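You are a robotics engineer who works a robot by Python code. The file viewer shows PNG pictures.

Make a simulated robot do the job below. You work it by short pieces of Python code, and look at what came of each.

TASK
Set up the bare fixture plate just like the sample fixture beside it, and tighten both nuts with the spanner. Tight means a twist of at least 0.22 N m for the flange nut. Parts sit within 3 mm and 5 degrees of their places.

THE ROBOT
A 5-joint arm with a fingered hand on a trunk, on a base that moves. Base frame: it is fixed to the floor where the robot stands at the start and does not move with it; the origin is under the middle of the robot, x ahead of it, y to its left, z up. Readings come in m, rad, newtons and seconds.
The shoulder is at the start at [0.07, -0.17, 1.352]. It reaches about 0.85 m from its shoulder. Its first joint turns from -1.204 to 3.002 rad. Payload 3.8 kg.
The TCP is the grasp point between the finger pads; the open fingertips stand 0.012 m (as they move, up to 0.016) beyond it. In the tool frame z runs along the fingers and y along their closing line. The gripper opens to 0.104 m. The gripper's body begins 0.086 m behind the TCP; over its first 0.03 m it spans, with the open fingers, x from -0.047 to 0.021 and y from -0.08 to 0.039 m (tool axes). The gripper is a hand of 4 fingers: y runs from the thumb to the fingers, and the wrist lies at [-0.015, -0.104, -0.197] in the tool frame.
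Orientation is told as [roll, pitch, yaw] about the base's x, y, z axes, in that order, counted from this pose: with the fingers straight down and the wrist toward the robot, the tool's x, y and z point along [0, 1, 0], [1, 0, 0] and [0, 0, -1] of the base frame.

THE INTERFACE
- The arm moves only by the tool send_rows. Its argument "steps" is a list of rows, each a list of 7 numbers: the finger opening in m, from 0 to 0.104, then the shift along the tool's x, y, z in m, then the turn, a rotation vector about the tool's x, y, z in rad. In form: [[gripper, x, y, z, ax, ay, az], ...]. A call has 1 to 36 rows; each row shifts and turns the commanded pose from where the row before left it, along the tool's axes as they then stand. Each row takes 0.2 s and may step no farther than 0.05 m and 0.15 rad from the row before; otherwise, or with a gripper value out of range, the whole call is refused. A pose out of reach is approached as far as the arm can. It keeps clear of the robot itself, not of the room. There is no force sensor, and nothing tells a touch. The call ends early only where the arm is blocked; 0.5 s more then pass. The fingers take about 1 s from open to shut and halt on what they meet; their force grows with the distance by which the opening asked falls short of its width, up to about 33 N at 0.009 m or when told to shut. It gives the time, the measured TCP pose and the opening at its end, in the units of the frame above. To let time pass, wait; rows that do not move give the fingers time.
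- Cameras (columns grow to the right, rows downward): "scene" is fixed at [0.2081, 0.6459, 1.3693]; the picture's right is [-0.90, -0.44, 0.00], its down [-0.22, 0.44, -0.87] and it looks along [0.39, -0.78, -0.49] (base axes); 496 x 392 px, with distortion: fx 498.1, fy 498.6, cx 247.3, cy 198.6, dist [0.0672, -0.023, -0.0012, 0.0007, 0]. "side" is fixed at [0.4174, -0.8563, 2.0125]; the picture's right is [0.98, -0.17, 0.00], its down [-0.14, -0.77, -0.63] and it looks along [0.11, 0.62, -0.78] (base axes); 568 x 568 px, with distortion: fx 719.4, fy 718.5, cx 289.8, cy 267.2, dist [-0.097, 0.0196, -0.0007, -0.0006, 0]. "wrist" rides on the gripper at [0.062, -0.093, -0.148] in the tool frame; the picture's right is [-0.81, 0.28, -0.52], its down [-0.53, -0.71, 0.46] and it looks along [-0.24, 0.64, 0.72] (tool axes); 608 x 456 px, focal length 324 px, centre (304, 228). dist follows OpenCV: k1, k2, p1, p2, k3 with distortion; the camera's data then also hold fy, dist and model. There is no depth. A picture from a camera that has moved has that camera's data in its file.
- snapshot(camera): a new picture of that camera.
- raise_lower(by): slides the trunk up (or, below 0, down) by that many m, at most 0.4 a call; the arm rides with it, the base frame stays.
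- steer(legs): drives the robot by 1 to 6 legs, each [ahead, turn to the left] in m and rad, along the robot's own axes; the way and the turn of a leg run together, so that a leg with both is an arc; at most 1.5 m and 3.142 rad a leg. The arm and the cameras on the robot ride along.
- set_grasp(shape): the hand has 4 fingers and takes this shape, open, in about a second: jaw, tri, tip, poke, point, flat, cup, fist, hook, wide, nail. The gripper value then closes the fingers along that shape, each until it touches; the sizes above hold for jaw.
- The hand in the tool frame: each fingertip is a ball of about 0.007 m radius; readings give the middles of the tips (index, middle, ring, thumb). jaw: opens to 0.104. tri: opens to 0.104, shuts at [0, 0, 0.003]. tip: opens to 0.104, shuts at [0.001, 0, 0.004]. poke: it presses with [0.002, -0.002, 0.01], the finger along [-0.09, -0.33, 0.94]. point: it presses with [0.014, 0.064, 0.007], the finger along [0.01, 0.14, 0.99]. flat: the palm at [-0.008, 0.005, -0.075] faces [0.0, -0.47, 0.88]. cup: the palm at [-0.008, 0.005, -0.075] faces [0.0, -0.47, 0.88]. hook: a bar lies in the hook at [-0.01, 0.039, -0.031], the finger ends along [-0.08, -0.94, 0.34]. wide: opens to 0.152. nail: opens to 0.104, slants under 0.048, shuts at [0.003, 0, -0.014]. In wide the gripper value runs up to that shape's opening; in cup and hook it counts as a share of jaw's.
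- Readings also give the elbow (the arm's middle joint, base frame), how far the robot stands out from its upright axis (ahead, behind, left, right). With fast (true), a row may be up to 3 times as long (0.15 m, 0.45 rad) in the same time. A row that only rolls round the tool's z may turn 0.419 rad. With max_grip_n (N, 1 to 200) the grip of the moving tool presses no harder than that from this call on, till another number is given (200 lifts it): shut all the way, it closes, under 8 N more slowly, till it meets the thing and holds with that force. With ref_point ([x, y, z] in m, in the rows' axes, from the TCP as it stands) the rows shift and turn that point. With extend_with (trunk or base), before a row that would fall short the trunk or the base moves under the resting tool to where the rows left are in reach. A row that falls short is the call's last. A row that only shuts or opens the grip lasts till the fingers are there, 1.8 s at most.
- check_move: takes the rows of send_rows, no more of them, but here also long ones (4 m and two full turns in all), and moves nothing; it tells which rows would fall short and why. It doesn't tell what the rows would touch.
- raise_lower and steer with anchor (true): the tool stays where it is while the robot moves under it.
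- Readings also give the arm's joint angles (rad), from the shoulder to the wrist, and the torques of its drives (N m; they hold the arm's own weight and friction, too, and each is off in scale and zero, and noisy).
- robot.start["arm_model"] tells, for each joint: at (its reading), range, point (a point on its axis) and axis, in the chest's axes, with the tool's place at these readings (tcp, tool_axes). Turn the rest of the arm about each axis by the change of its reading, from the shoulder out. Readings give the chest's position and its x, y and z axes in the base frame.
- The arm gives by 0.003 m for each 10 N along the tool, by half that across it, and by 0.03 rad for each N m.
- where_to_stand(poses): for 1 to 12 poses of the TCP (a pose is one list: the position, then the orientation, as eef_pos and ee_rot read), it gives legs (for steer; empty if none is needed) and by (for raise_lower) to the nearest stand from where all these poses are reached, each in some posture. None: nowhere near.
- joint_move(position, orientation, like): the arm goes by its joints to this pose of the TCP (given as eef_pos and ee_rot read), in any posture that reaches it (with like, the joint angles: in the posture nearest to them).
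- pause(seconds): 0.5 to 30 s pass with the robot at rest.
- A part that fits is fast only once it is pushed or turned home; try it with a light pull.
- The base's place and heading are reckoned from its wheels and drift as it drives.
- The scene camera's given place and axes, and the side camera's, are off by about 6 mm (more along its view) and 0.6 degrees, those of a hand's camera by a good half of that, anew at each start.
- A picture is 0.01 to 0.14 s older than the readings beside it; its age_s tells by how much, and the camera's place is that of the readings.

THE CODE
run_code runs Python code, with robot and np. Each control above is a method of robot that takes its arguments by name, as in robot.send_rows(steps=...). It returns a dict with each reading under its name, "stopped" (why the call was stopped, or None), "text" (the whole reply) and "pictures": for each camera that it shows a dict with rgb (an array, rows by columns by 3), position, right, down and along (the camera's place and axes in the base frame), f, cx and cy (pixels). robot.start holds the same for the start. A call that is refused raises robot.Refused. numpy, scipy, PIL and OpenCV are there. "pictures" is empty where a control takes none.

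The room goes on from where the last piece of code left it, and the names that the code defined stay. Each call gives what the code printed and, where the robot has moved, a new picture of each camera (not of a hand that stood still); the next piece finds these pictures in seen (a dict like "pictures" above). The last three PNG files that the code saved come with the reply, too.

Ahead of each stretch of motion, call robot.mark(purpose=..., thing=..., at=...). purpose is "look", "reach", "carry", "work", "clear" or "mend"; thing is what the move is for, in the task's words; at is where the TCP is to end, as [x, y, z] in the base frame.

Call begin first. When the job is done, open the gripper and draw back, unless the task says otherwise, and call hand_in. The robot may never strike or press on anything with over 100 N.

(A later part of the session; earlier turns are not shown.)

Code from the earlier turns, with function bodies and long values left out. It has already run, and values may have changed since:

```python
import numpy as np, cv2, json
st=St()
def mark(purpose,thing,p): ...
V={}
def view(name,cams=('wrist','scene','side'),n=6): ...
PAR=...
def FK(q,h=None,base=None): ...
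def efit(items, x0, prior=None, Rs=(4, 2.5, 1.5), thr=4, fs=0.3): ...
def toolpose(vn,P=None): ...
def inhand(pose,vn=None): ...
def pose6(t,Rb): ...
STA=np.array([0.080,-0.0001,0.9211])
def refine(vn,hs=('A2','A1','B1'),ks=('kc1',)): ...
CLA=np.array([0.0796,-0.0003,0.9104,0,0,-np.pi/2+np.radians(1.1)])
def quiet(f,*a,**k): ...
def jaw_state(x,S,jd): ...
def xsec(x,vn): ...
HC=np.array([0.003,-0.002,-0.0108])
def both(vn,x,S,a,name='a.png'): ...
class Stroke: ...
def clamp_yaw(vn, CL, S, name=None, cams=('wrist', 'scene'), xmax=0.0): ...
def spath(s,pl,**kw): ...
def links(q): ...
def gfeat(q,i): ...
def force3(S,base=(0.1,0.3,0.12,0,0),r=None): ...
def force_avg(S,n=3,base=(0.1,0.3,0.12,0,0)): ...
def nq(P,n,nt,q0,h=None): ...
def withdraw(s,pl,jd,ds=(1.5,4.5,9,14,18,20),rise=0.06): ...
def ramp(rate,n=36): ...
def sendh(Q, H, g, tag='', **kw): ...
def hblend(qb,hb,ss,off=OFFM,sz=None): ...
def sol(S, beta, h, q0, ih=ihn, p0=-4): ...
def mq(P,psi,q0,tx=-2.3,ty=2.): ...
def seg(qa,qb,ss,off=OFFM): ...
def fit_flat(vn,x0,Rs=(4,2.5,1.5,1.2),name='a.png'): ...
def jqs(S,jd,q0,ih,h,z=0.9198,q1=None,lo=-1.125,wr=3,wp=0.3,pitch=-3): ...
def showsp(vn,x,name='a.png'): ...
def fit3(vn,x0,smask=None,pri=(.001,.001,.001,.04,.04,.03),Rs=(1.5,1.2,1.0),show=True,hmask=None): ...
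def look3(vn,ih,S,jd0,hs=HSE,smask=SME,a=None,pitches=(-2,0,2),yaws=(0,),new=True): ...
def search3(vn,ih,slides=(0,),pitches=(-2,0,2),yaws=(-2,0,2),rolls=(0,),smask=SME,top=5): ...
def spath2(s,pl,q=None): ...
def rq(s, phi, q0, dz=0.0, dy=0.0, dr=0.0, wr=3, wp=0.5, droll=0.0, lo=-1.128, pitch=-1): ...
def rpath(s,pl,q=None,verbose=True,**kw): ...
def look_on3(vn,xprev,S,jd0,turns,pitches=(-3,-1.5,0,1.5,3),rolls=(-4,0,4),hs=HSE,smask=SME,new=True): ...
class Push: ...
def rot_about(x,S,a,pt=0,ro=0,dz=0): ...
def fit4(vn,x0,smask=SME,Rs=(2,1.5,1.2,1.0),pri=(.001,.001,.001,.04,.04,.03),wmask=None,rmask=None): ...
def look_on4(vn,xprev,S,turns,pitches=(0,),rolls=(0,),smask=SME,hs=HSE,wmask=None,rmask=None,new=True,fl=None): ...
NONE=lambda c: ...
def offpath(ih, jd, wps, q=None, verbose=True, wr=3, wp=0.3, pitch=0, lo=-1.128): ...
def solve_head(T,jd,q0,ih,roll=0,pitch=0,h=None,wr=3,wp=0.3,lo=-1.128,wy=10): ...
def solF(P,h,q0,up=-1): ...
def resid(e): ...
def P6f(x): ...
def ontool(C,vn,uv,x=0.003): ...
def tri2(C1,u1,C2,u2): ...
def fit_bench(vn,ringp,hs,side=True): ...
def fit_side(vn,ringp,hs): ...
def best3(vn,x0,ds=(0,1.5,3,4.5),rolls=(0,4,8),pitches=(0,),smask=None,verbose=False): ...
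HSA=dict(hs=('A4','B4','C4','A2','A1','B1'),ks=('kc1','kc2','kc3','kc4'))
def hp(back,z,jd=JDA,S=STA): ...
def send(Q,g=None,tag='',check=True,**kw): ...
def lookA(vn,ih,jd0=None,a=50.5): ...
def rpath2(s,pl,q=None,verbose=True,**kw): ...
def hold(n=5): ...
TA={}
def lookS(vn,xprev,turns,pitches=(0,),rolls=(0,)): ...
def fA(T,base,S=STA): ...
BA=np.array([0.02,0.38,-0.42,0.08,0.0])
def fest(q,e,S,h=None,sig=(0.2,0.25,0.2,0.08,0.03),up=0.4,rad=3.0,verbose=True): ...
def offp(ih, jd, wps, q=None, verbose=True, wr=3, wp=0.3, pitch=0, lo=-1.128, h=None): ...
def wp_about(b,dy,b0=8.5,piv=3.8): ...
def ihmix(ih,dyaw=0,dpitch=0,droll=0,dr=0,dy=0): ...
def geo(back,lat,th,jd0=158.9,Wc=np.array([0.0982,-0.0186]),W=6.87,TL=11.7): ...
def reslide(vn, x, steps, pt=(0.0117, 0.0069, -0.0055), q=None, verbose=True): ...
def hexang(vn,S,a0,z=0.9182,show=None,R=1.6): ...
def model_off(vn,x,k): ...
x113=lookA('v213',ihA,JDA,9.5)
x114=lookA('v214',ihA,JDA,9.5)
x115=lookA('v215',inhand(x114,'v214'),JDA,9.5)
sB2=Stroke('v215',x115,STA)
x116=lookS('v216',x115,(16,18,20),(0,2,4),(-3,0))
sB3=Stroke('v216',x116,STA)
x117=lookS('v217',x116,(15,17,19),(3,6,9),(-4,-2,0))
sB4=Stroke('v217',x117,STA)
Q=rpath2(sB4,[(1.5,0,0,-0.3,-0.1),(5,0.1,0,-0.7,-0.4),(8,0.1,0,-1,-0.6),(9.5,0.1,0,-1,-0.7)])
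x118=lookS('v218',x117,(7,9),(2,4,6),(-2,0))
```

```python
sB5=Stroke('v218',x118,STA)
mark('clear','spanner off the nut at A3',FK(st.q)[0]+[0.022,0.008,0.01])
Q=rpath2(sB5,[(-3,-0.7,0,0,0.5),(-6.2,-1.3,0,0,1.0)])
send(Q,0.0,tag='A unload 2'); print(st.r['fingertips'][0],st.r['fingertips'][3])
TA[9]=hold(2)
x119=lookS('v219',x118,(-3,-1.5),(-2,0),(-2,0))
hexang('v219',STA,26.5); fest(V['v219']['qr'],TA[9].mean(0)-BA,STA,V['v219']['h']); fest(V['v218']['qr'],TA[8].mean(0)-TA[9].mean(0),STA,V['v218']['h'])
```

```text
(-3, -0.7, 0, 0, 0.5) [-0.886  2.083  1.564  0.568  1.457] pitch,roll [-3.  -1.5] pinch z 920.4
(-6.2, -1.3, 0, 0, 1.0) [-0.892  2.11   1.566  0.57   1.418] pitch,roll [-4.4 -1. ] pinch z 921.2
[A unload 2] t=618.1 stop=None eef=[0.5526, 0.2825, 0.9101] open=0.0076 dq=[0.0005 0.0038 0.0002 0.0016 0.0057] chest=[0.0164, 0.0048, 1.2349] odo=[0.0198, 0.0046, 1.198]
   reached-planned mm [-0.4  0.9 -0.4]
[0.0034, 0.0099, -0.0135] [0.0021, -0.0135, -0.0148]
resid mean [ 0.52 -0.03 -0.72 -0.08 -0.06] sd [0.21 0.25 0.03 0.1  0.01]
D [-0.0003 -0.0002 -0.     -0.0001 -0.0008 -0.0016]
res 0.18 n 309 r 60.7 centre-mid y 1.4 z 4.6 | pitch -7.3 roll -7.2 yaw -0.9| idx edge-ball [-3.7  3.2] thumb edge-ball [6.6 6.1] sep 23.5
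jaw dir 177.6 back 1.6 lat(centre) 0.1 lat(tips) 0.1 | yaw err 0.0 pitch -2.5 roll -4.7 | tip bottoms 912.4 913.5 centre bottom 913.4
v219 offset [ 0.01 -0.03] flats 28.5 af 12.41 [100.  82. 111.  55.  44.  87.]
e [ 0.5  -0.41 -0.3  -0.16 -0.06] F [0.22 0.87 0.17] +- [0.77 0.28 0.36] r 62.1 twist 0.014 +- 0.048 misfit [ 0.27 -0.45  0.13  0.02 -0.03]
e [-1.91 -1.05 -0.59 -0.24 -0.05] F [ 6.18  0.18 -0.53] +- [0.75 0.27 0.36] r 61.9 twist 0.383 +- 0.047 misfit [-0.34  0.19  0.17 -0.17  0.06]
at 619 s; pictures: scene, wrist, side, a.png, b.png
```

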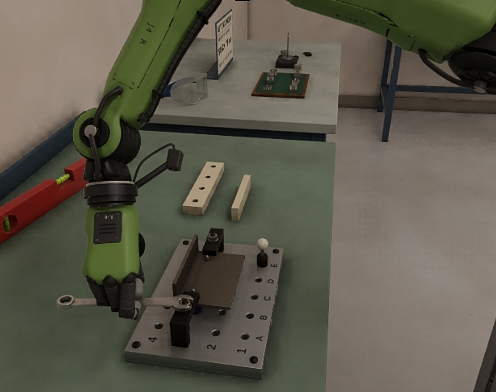

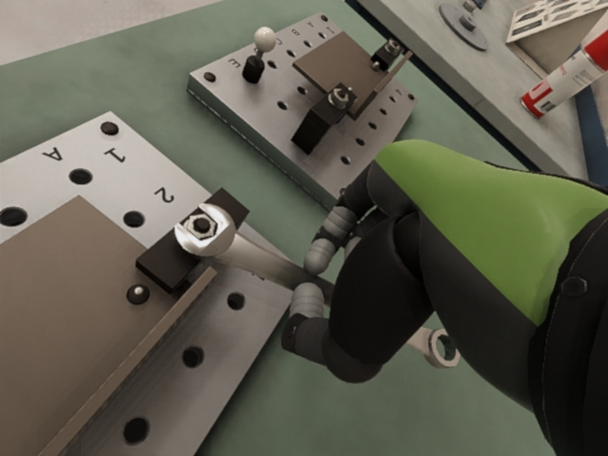

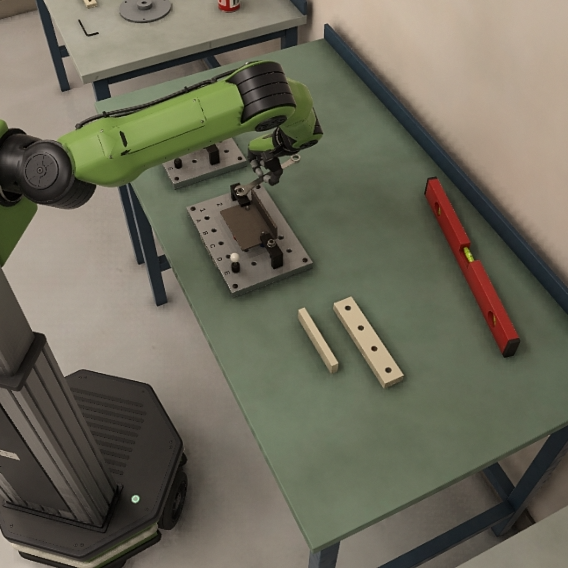

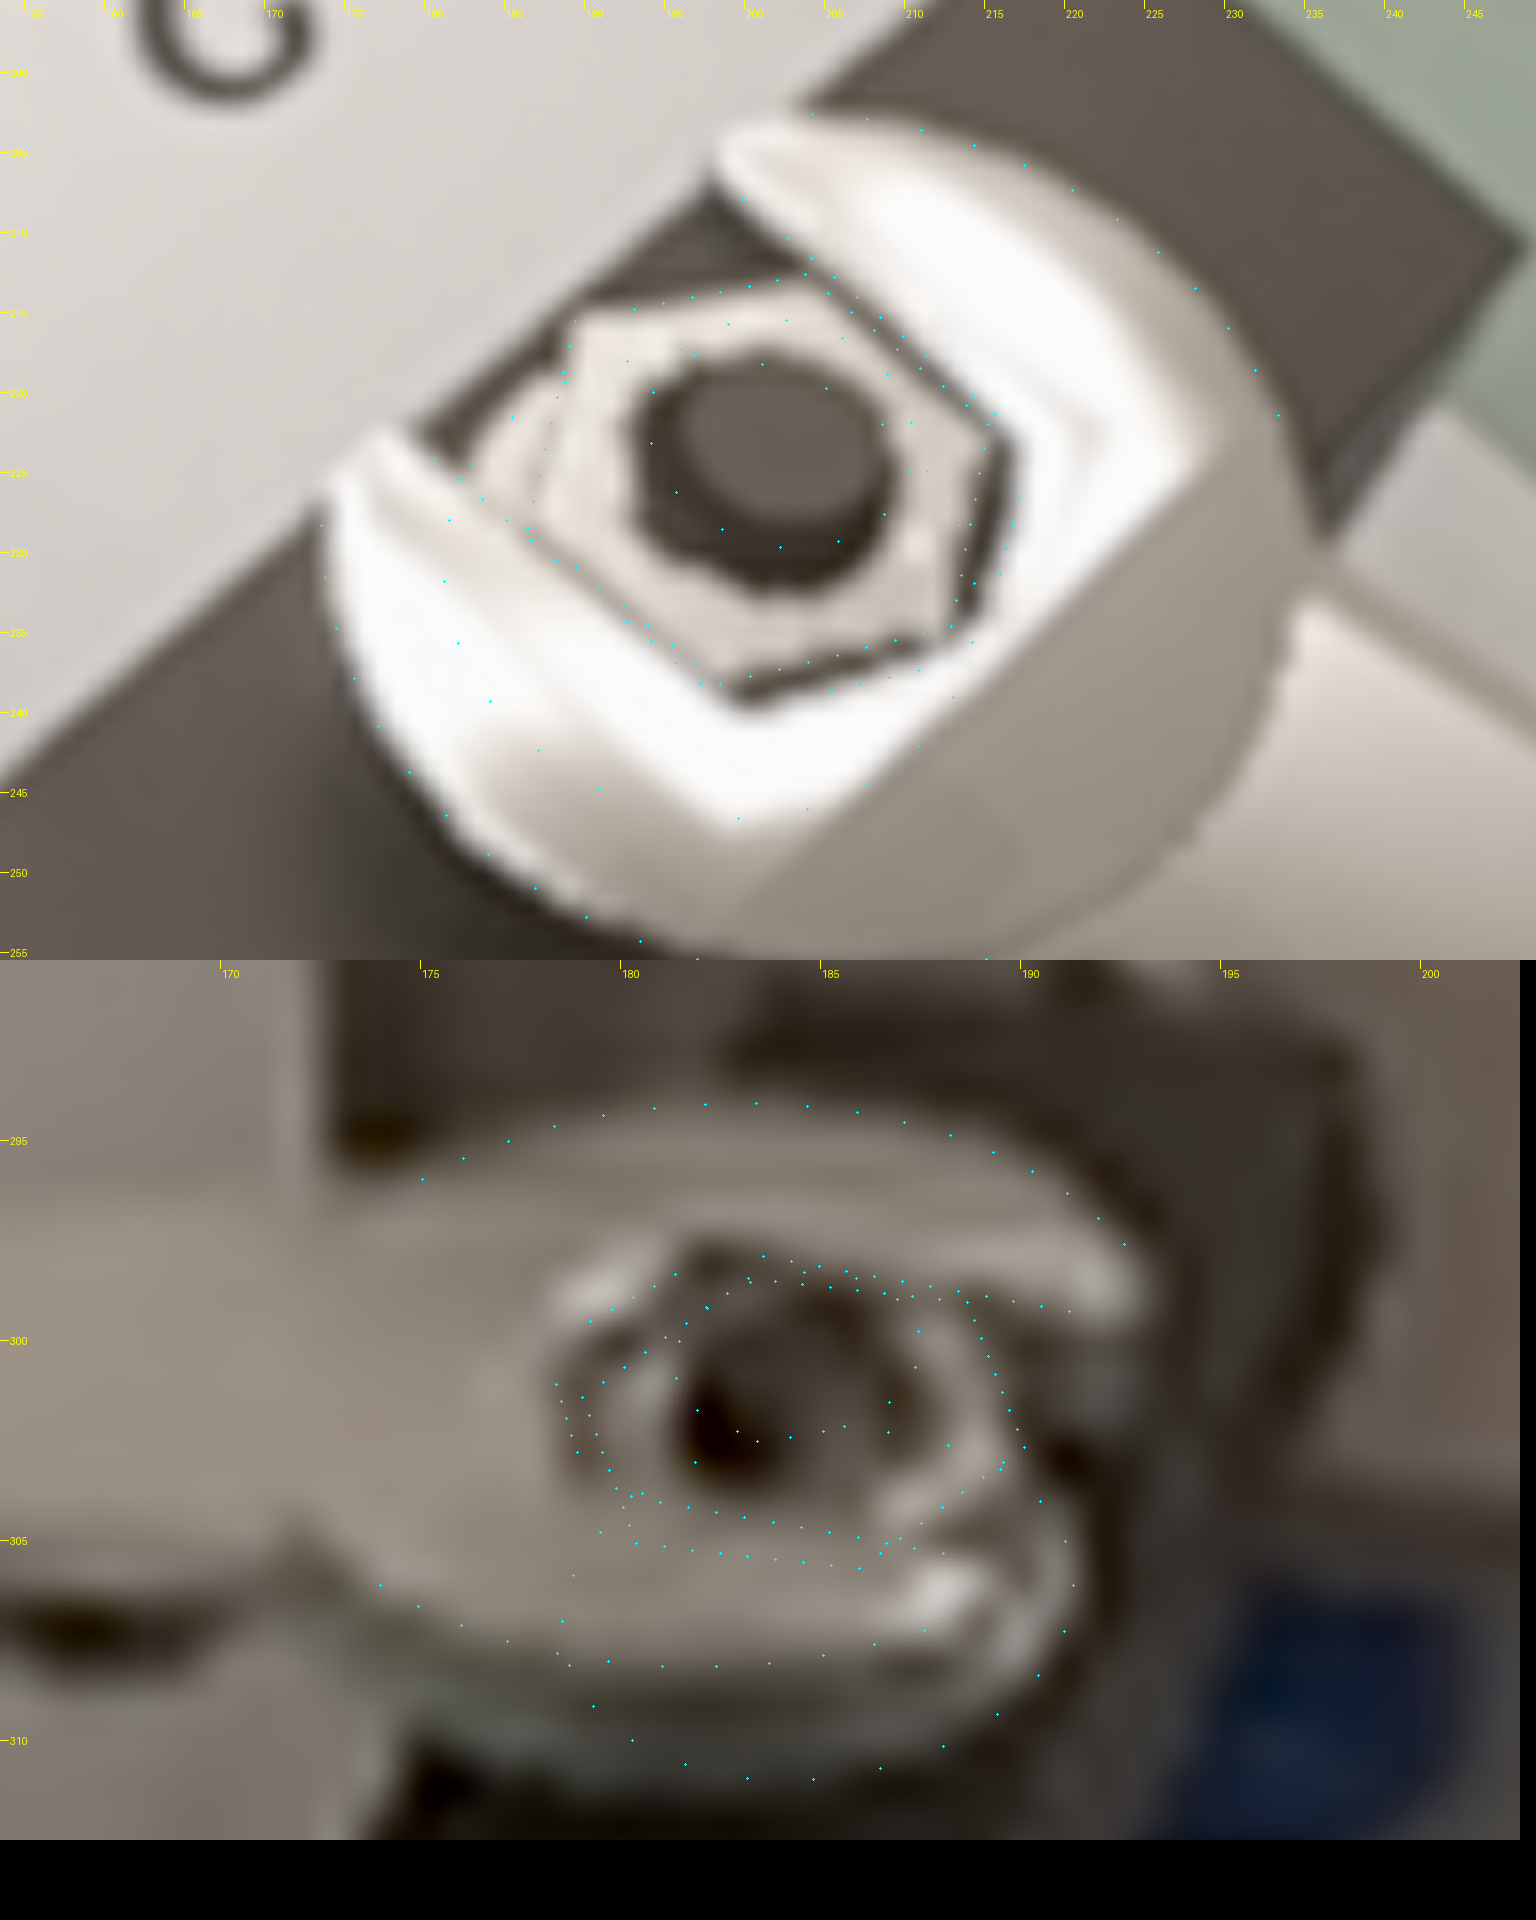

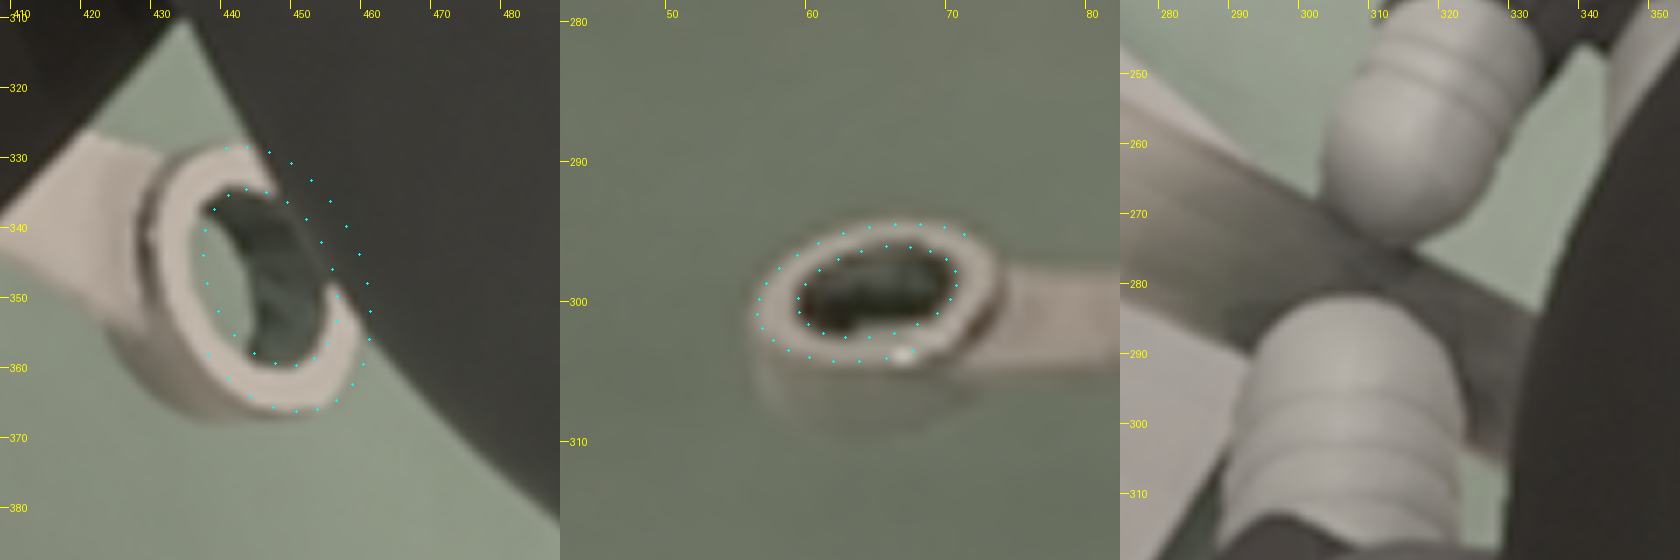

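```python
ihA=inhand(x119,'v219')
Q=offp(ihA,177.8,[(0,0,0.3,0.2,3.5),(0.8,0,0.7,0.4,6.5),(3.5,0,1.0,0.5,7.5),(7,0,1.2,0.5,7.5),(9,0,1.3,0.5,7.5)])
send(Q,0.0,tag='A slide back 2'); print(st.r['fingertips'][0],st.r['fingertips'][3],resid(st.r).round(2))
x120=lookA('v220',ihmix(ihA,droll=0),177.8,27.8); hexang('v220',STA,27.8)
```

```text
(0, 0, 0.3, 0.2, 3.5) [-0.93   2.167  1.531  0.609  1.472] [-0.  -1.1 -1.3]
(0.8, 0, 0.7, 0.4, 6.5) [-0.964  2.213  1.497  0.646  1.514] [0.  0.  1.7]
(3.5, 0, 1.0, 0.5, 7.5) [-0.976  2.23   1.478  0.661  1.525] [0.  0.1 2.7]
(7, 0, 1.2, 0.5, 7.5) [-0.977  2.231  1.47   0.662  1.522] [-0.  -0.3  2.7]
(9, 0, 1.3, 0.5, 7.5) [-0.977  2.232  1.465  0.663  1.521] [-0.  -0.6  2.7]
[A slide back 2] t=620.3 stop=None eef=[0.5596, 0.2836, 0.9076] open=0.0074 dq=[0.0055 0.0002 0.0014 0.0042 0.0031] chest=[0.015, 0.0051, 1.2333] odo=[0.0198, 0.0046, 1.198]
   reached-planned mm [-0.5  1.3  0.6]
[0.0043, 0.0102, -0.0137] [0.0033, -0.014, -0.0144] [ 0.99  0.59 -2.08 -0.63 -0.12]
D [-0.0013 -0.0001 -0.0008  0.     -0.0008 -0.0015]
rigid : back 9.2 lat(centre) 0.3 lat(tips) 0.3 | yaw err 0.3 pitch -0.4 roll 2.5 | tip bottoms 914.1 913.5 centre bottom 913.8
res 0.28 n 301 r 67.2 centre-mid y 2.0 z 3.3 | pitch -6.8 roll -13.8 yaw 1.8| idx edge-ball [-3.7  1.3] thumb edge-ball [7.7 5.2] sep 24.2
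fitted: back 1.1 lat(centre) -1.8 lat(tips) -2.2 | yaw err -2.5 pitch 1.3 roll -3.6 | tip bottoms 915.1 915.9 centre bottom 915.3
v220 offset [ 0.07 -0.07] flats 27.7 af 12.38 [112.  91. 115.  54.  45. 101.]
at 620 s; pictures: scene, wrist, side, a.png
```

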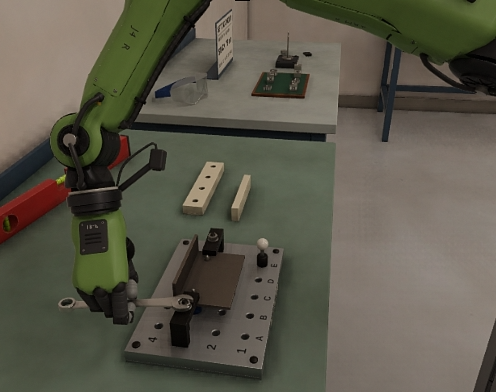

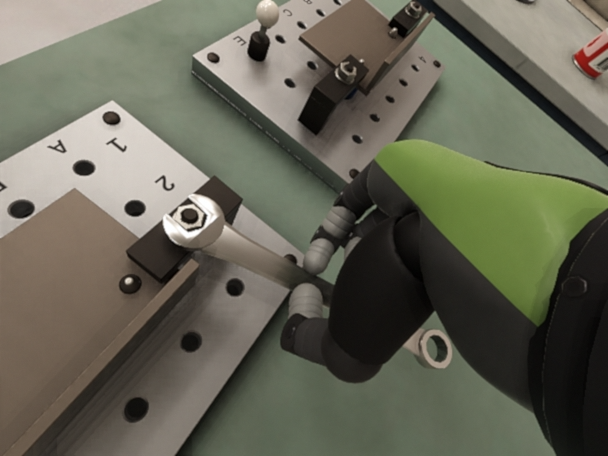

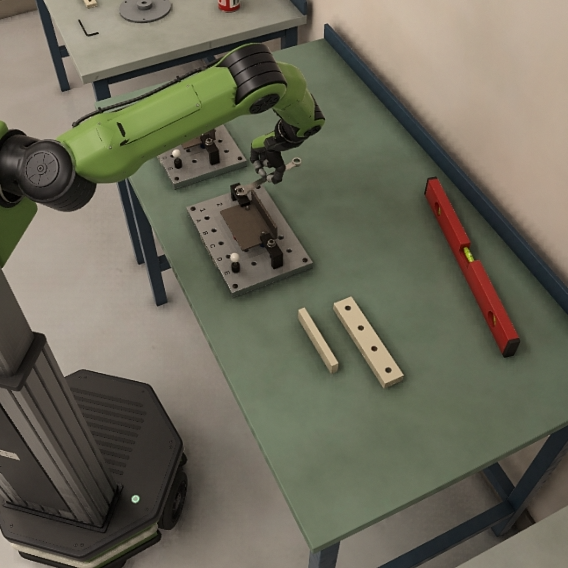

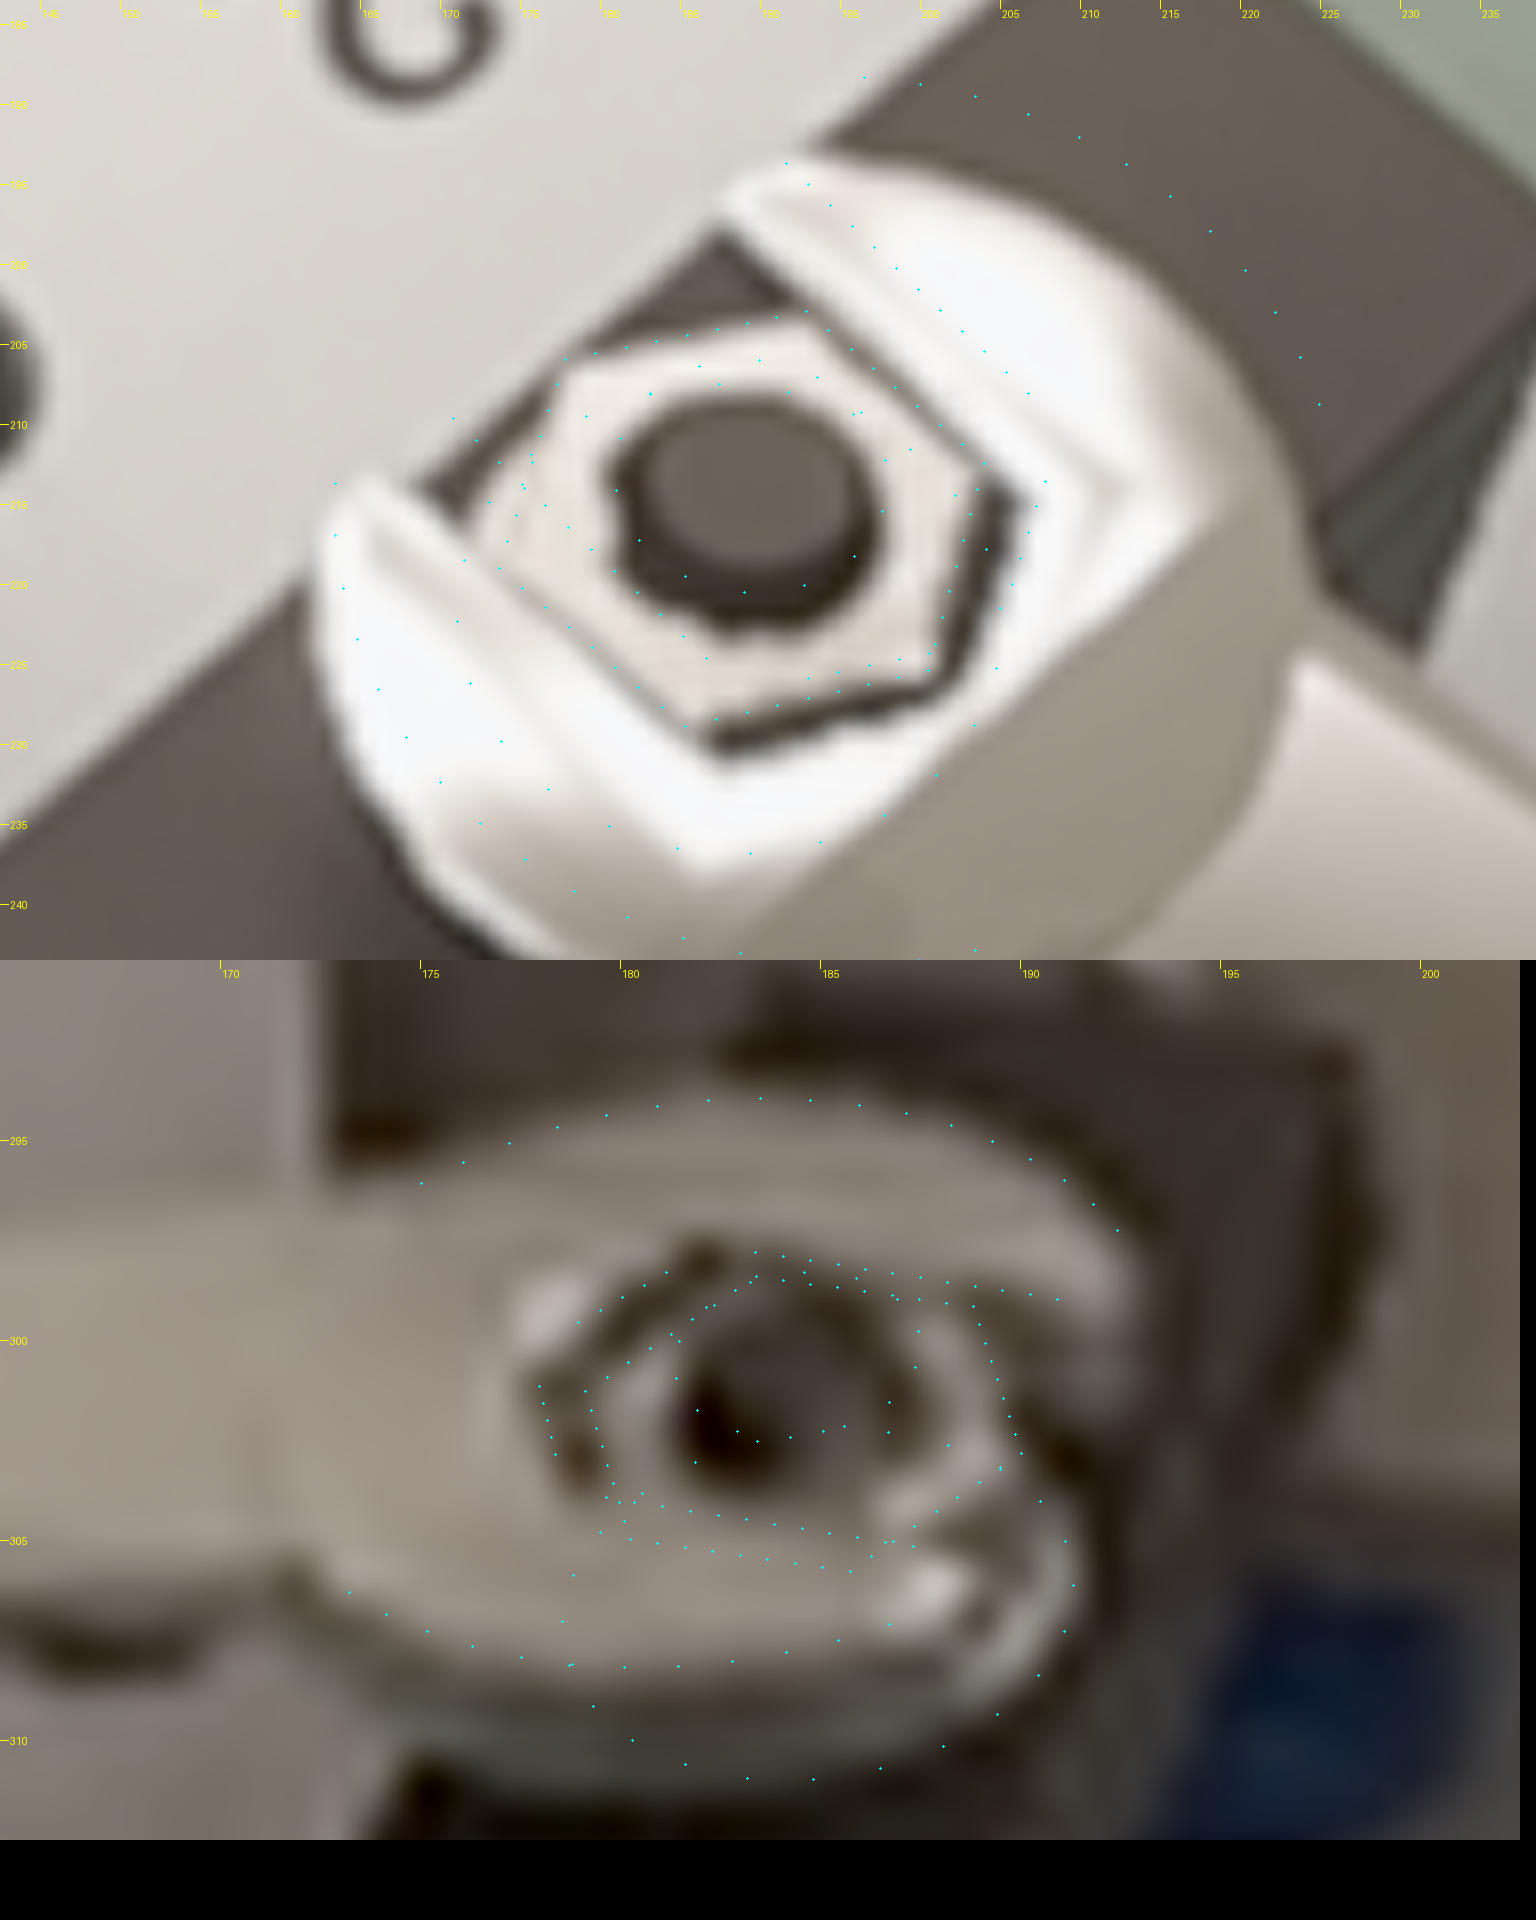

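```python
x120=look_on4('v220',x119,STA,(-1,0,1,2),(0,2,4),(-2,0,2),smask=None,hs=HSA,new=False,fl=27.7)
fest(V['v220']['qr'],resid(st.r)-np.array([0.3,0.15,-0.4,0.03,-0.02]),STA,V['v220']['h'],sig=(0.3,0.3,0.25,0.08,0.03),up=0.7)
for vn,x in (('v213',x113),('v214',x114),('v215',x115),('v216',x116),('v217',x117),('v218',x118),('v219',x119),('v220',x120)):
    ih=inhand(x,vn); print(vn,'handle point at hand',( (ih[0]-ih[1][:,0]*((ih[0]-HC)@ih[1][:,0]))*1000).round(1),xsec(x,vn))
```

```text
D [-0.0013 -0.0001 -0.0008  0.     -0.0008 -0.0015]
res 0.22 n 315 r 66.8 centre-mid y 1.0 z 4.2 | pitch -7.8 roll -12.8 yaw 1.3| idx edge-ball [-4.7  2.4] thumb edge-ball [6.6 6.1] sep 24.2
jaw dir 176.1 back 1.9 lat(centre) 0.1 lat(tips) 0.1 | yaw err 0.0 pitch 0.2 roll -2.9 | tip bottoms 913.1 913.8 centre bottom 913.4
e [ 0.69  0.44 -1.68 -0.66 -0.1 ] F [0.01 3.36 0.12] +- [0.94 0.3  0.54] r 70.8 twist 0.001 +- 0.067 misfit [-0.15  0.25 -0.21  0.03  0.  ]
v213 handle point at hand [  3.   -0.5 -11.1] r 61.3 centre-mid y 1.5 z 5.2 | pitch -10.7 roll -14.4 yaw 1.0| idx edge-ball [-3.4  2.4] thumb edge-ball [6.5 7.9] sep 22.8
v214 handle point at hand [  3.2  -0.7 -11.9] r 60.7 centre-mid y 1.3 z 4.4 | pitch -7.7 roll -13.2 yaw -0.0| idx edge-ball [-3.6  1.7] thumb edge-ball [6.2 7. ] sep 22.8
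v215 handle point at hand [  3.1  -0.3 -11.3] r 60.3 centre-mid y 1.1 z 5.7 | pitch -6.0 roll -9.5 yaw -0.7| idx edge-ball [-4.2  2.8] thumb edge-ball [6.3 8.6] sep 23.8
v216 handle point at hand [  3.3   1.5 -12. ] r 59.9 centre-mid y 2.3 z 4.8 | pitch -6.5 roll -3.4 yaw -2.0| idx edge-ball [-2.6  2.9] thumb edge-ball [7.2 6.7] sep 23.1
v217 handle point at hand [  3.4   0.2 -12.6] r 60.9 centre-mid y 1.3 z 3.6 | pitch -8.1 roll -4.5 yaw -2.8| idx edge-ball [-3.8  2. ] thumb edge-ball [6.4 5.2] sep 23.5
v218 handle point at hand [  3.4   0.6 -12.3] r 59.9 centre-mid y 1.4 z 4.7 | pitch -8.3 roll -2.8 yaw -3.3| idx edge-ball [-3.5  2.5] thumb edge-ball [6.2 6.8] sep 23.1
v219 handle point at hand [  3.2  -0.7 -12.2] r 60.7 centre-mid y 1.4 z 4.6 | pitch -7.3 roll -7.2 yaw -0.9| idx edge-ball [-3.7  3.2] thumb edge-ball [6.6 6.1] sep 23.5
v220 handle point at hand [  3.2  -1.6 -12.6] r 66.8 centre-mid y 1.0 z 4.2 | pitch -7.8 roll -12.8 yaw 1.3| idx edge-ball [-4.7  2.4] thumb edge-ball [6.6 6.1] sep 24.2
at 620 s; pictures: a.png, b.png
```

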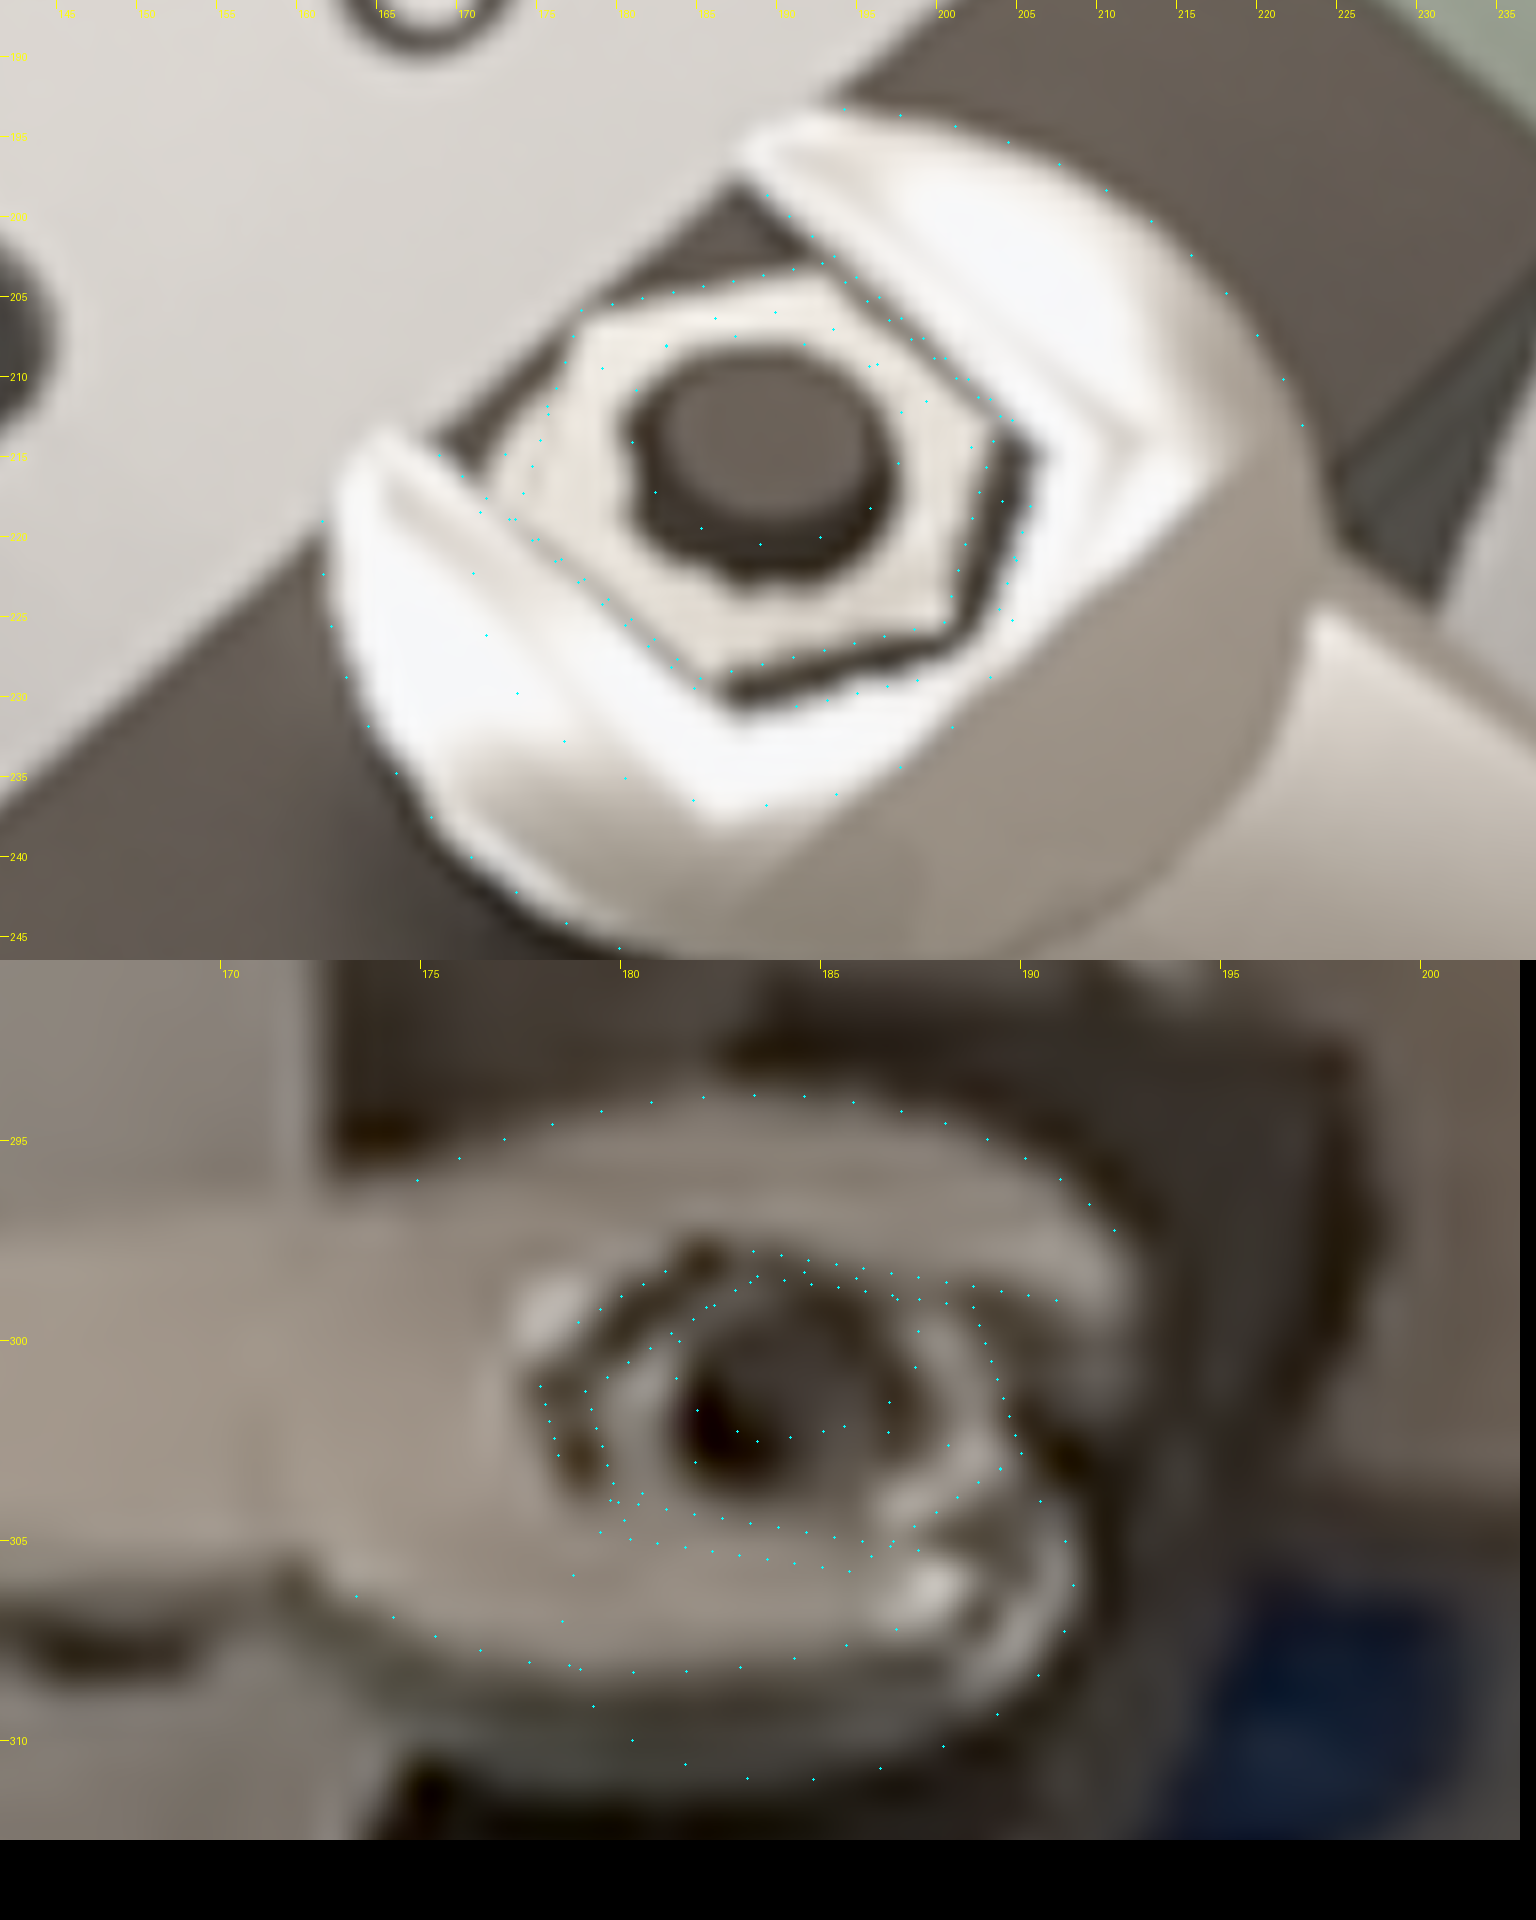

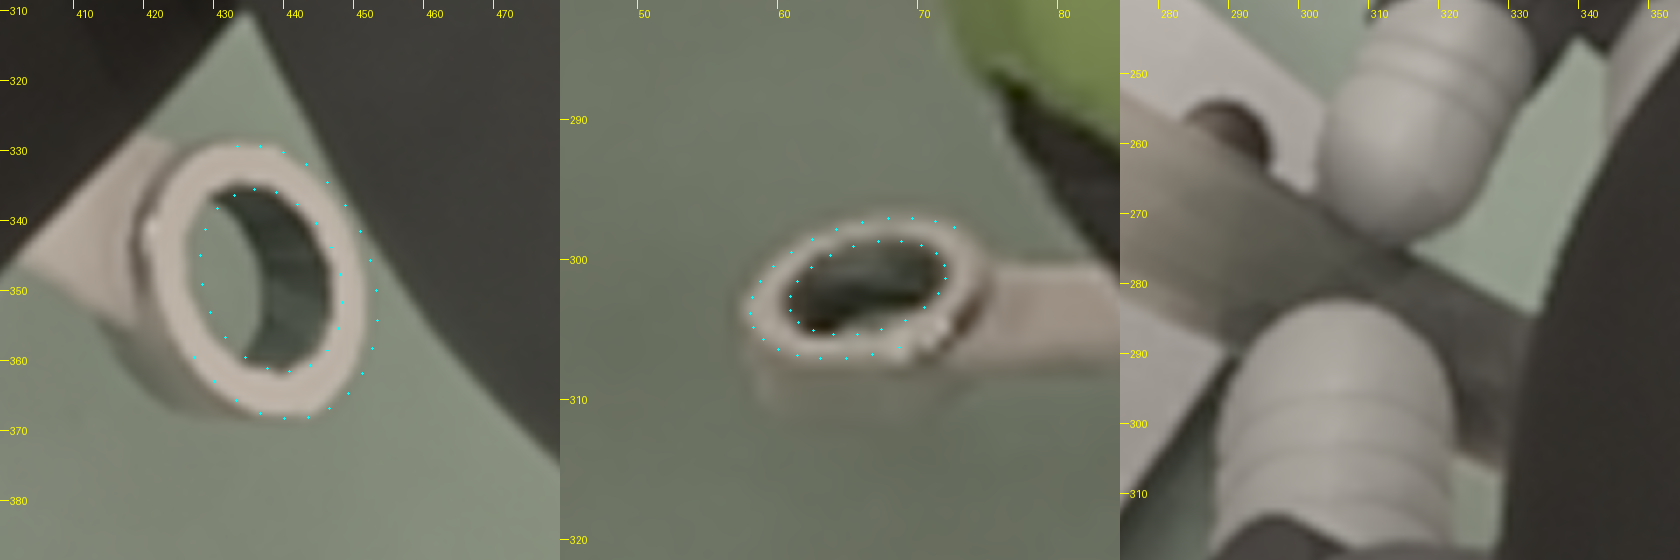

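```python
ihA=inhand(x120,'v220')
mark('mend','spanner off the nut at A3',FK(st.q)[0]+[0.015,0.005,0.0])
Q=offp(ihA,177.8,[(0,0,0.1,0.7,0.3),(0.3,0,0.2,1.3,0.6),(1.2,0,0.2,1.7,0.8)])
send(Q,0.0,tag='A free'); print(st.r['fingertips'][0],st.r['fingertips'][3],resid(st.r).round(2))
def lookB(vn,ih,S,jd0,a,hs=HSA,smask=None,slides=(-2,0,2,4,6),pitches=(-6,-3,0,3)):
    view(vn); quiet(refine,vn,**hs); print('D',PAR['D'+vn]); p,R=toolpose(vn); print('rigid :',jaw_state(pose6(p+R@ih[0],R@ih[1]),S,jd0))
    x=quiet(search3,vn,ih,slides=tuple(np.arange(slides[0],slides[-1]+.1,1.0)),pitches=tuple(np.arange(pitches[0],pitches[-1]+.1,1.5)),yaws=(-3,-2,-1,0,1,2,3,4),smask=smask,top=8)
    x=fit4(vn,quiet(best3,vn,x,ds=(-1.5,0,1.5),rolls=(-4,0,4),smask=smask),smask=smask,Rs=(1.5,1.2)); print('res %.2f n %d'%(efit.res,efit.n),xsec(x,vn)); print('fitted:',jaw_state(x,S,jd0)); both(vn,x,S,a); return x
x121=lookB('v221',ihA,STA,177.8,27.8); hexang('v221',STA,27.8)
```

```text
(0, 0, 0.1, 0.7, 0.3) [-0.98   2.242  1.459  0.672  1.518] [-0.  -0.  -2.5]
(0.3, 0, 0.2, 1.3, 0.6) [-0.984  2.25   1.455  0.677  1.514] [-0.  -0.1 -2.2]
(1.2, 0, 0.2, 1.7, 0.8) [-0.987  2.255  1.45   0.681  1.511] [-0.  -0.3 -2. ]
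[A free] t=621.3 stop=None eef=[0.5607, 0.2859, 0.9078] open=0.0072 dq=[ 0.004  -0.0042  0.0035  0.0035 -0.0002] chest=[0.0153, 0.0054, 1.2329] odo=[0.0198, 0.0047, 1.198]
   reached-planned mm [-1.5 -0.1  0.4]
[0.0035, 0.0089, -0.0133] [0.0013, -0.0142, -0.0145] [ 0.27 -0.15 -0.48 -0.15 -0.06]
D [ 0.0005  0.0004 -0.0006 -0.0002 -0.002  -0.0026]
rigid : back 4.3 lat(centre) 0.5 lat(tips) 0.5 | yaw err -0.1 pitch -0.1 roll -2.2 | tip bottoms 913.0 913.5 centre bottom 913.3
res 0.20 n 308 r 68.1 centre-mid y 2.2 z 3.3 | pitch -8.3 roll -14.6 yaw 1.1| idx edge-ball [-3.  1.] thumb edge-ball [7.4 5.6] sep 23.2
fitted: back 4.4 lat(centre) 0.0 lat(tips) 0.1 | yaw err 0.1 pitch -0.1 roll -4.1 | tip bottoms 912.7 913.7 centre bottom 913.2
v221 offset [ 0.05 -0.05] flats 28.5 af 12.37 [112.  80. 113.  64.  64. 100.]
at 621 s; pictures: scene, wrist, side, a.png
```

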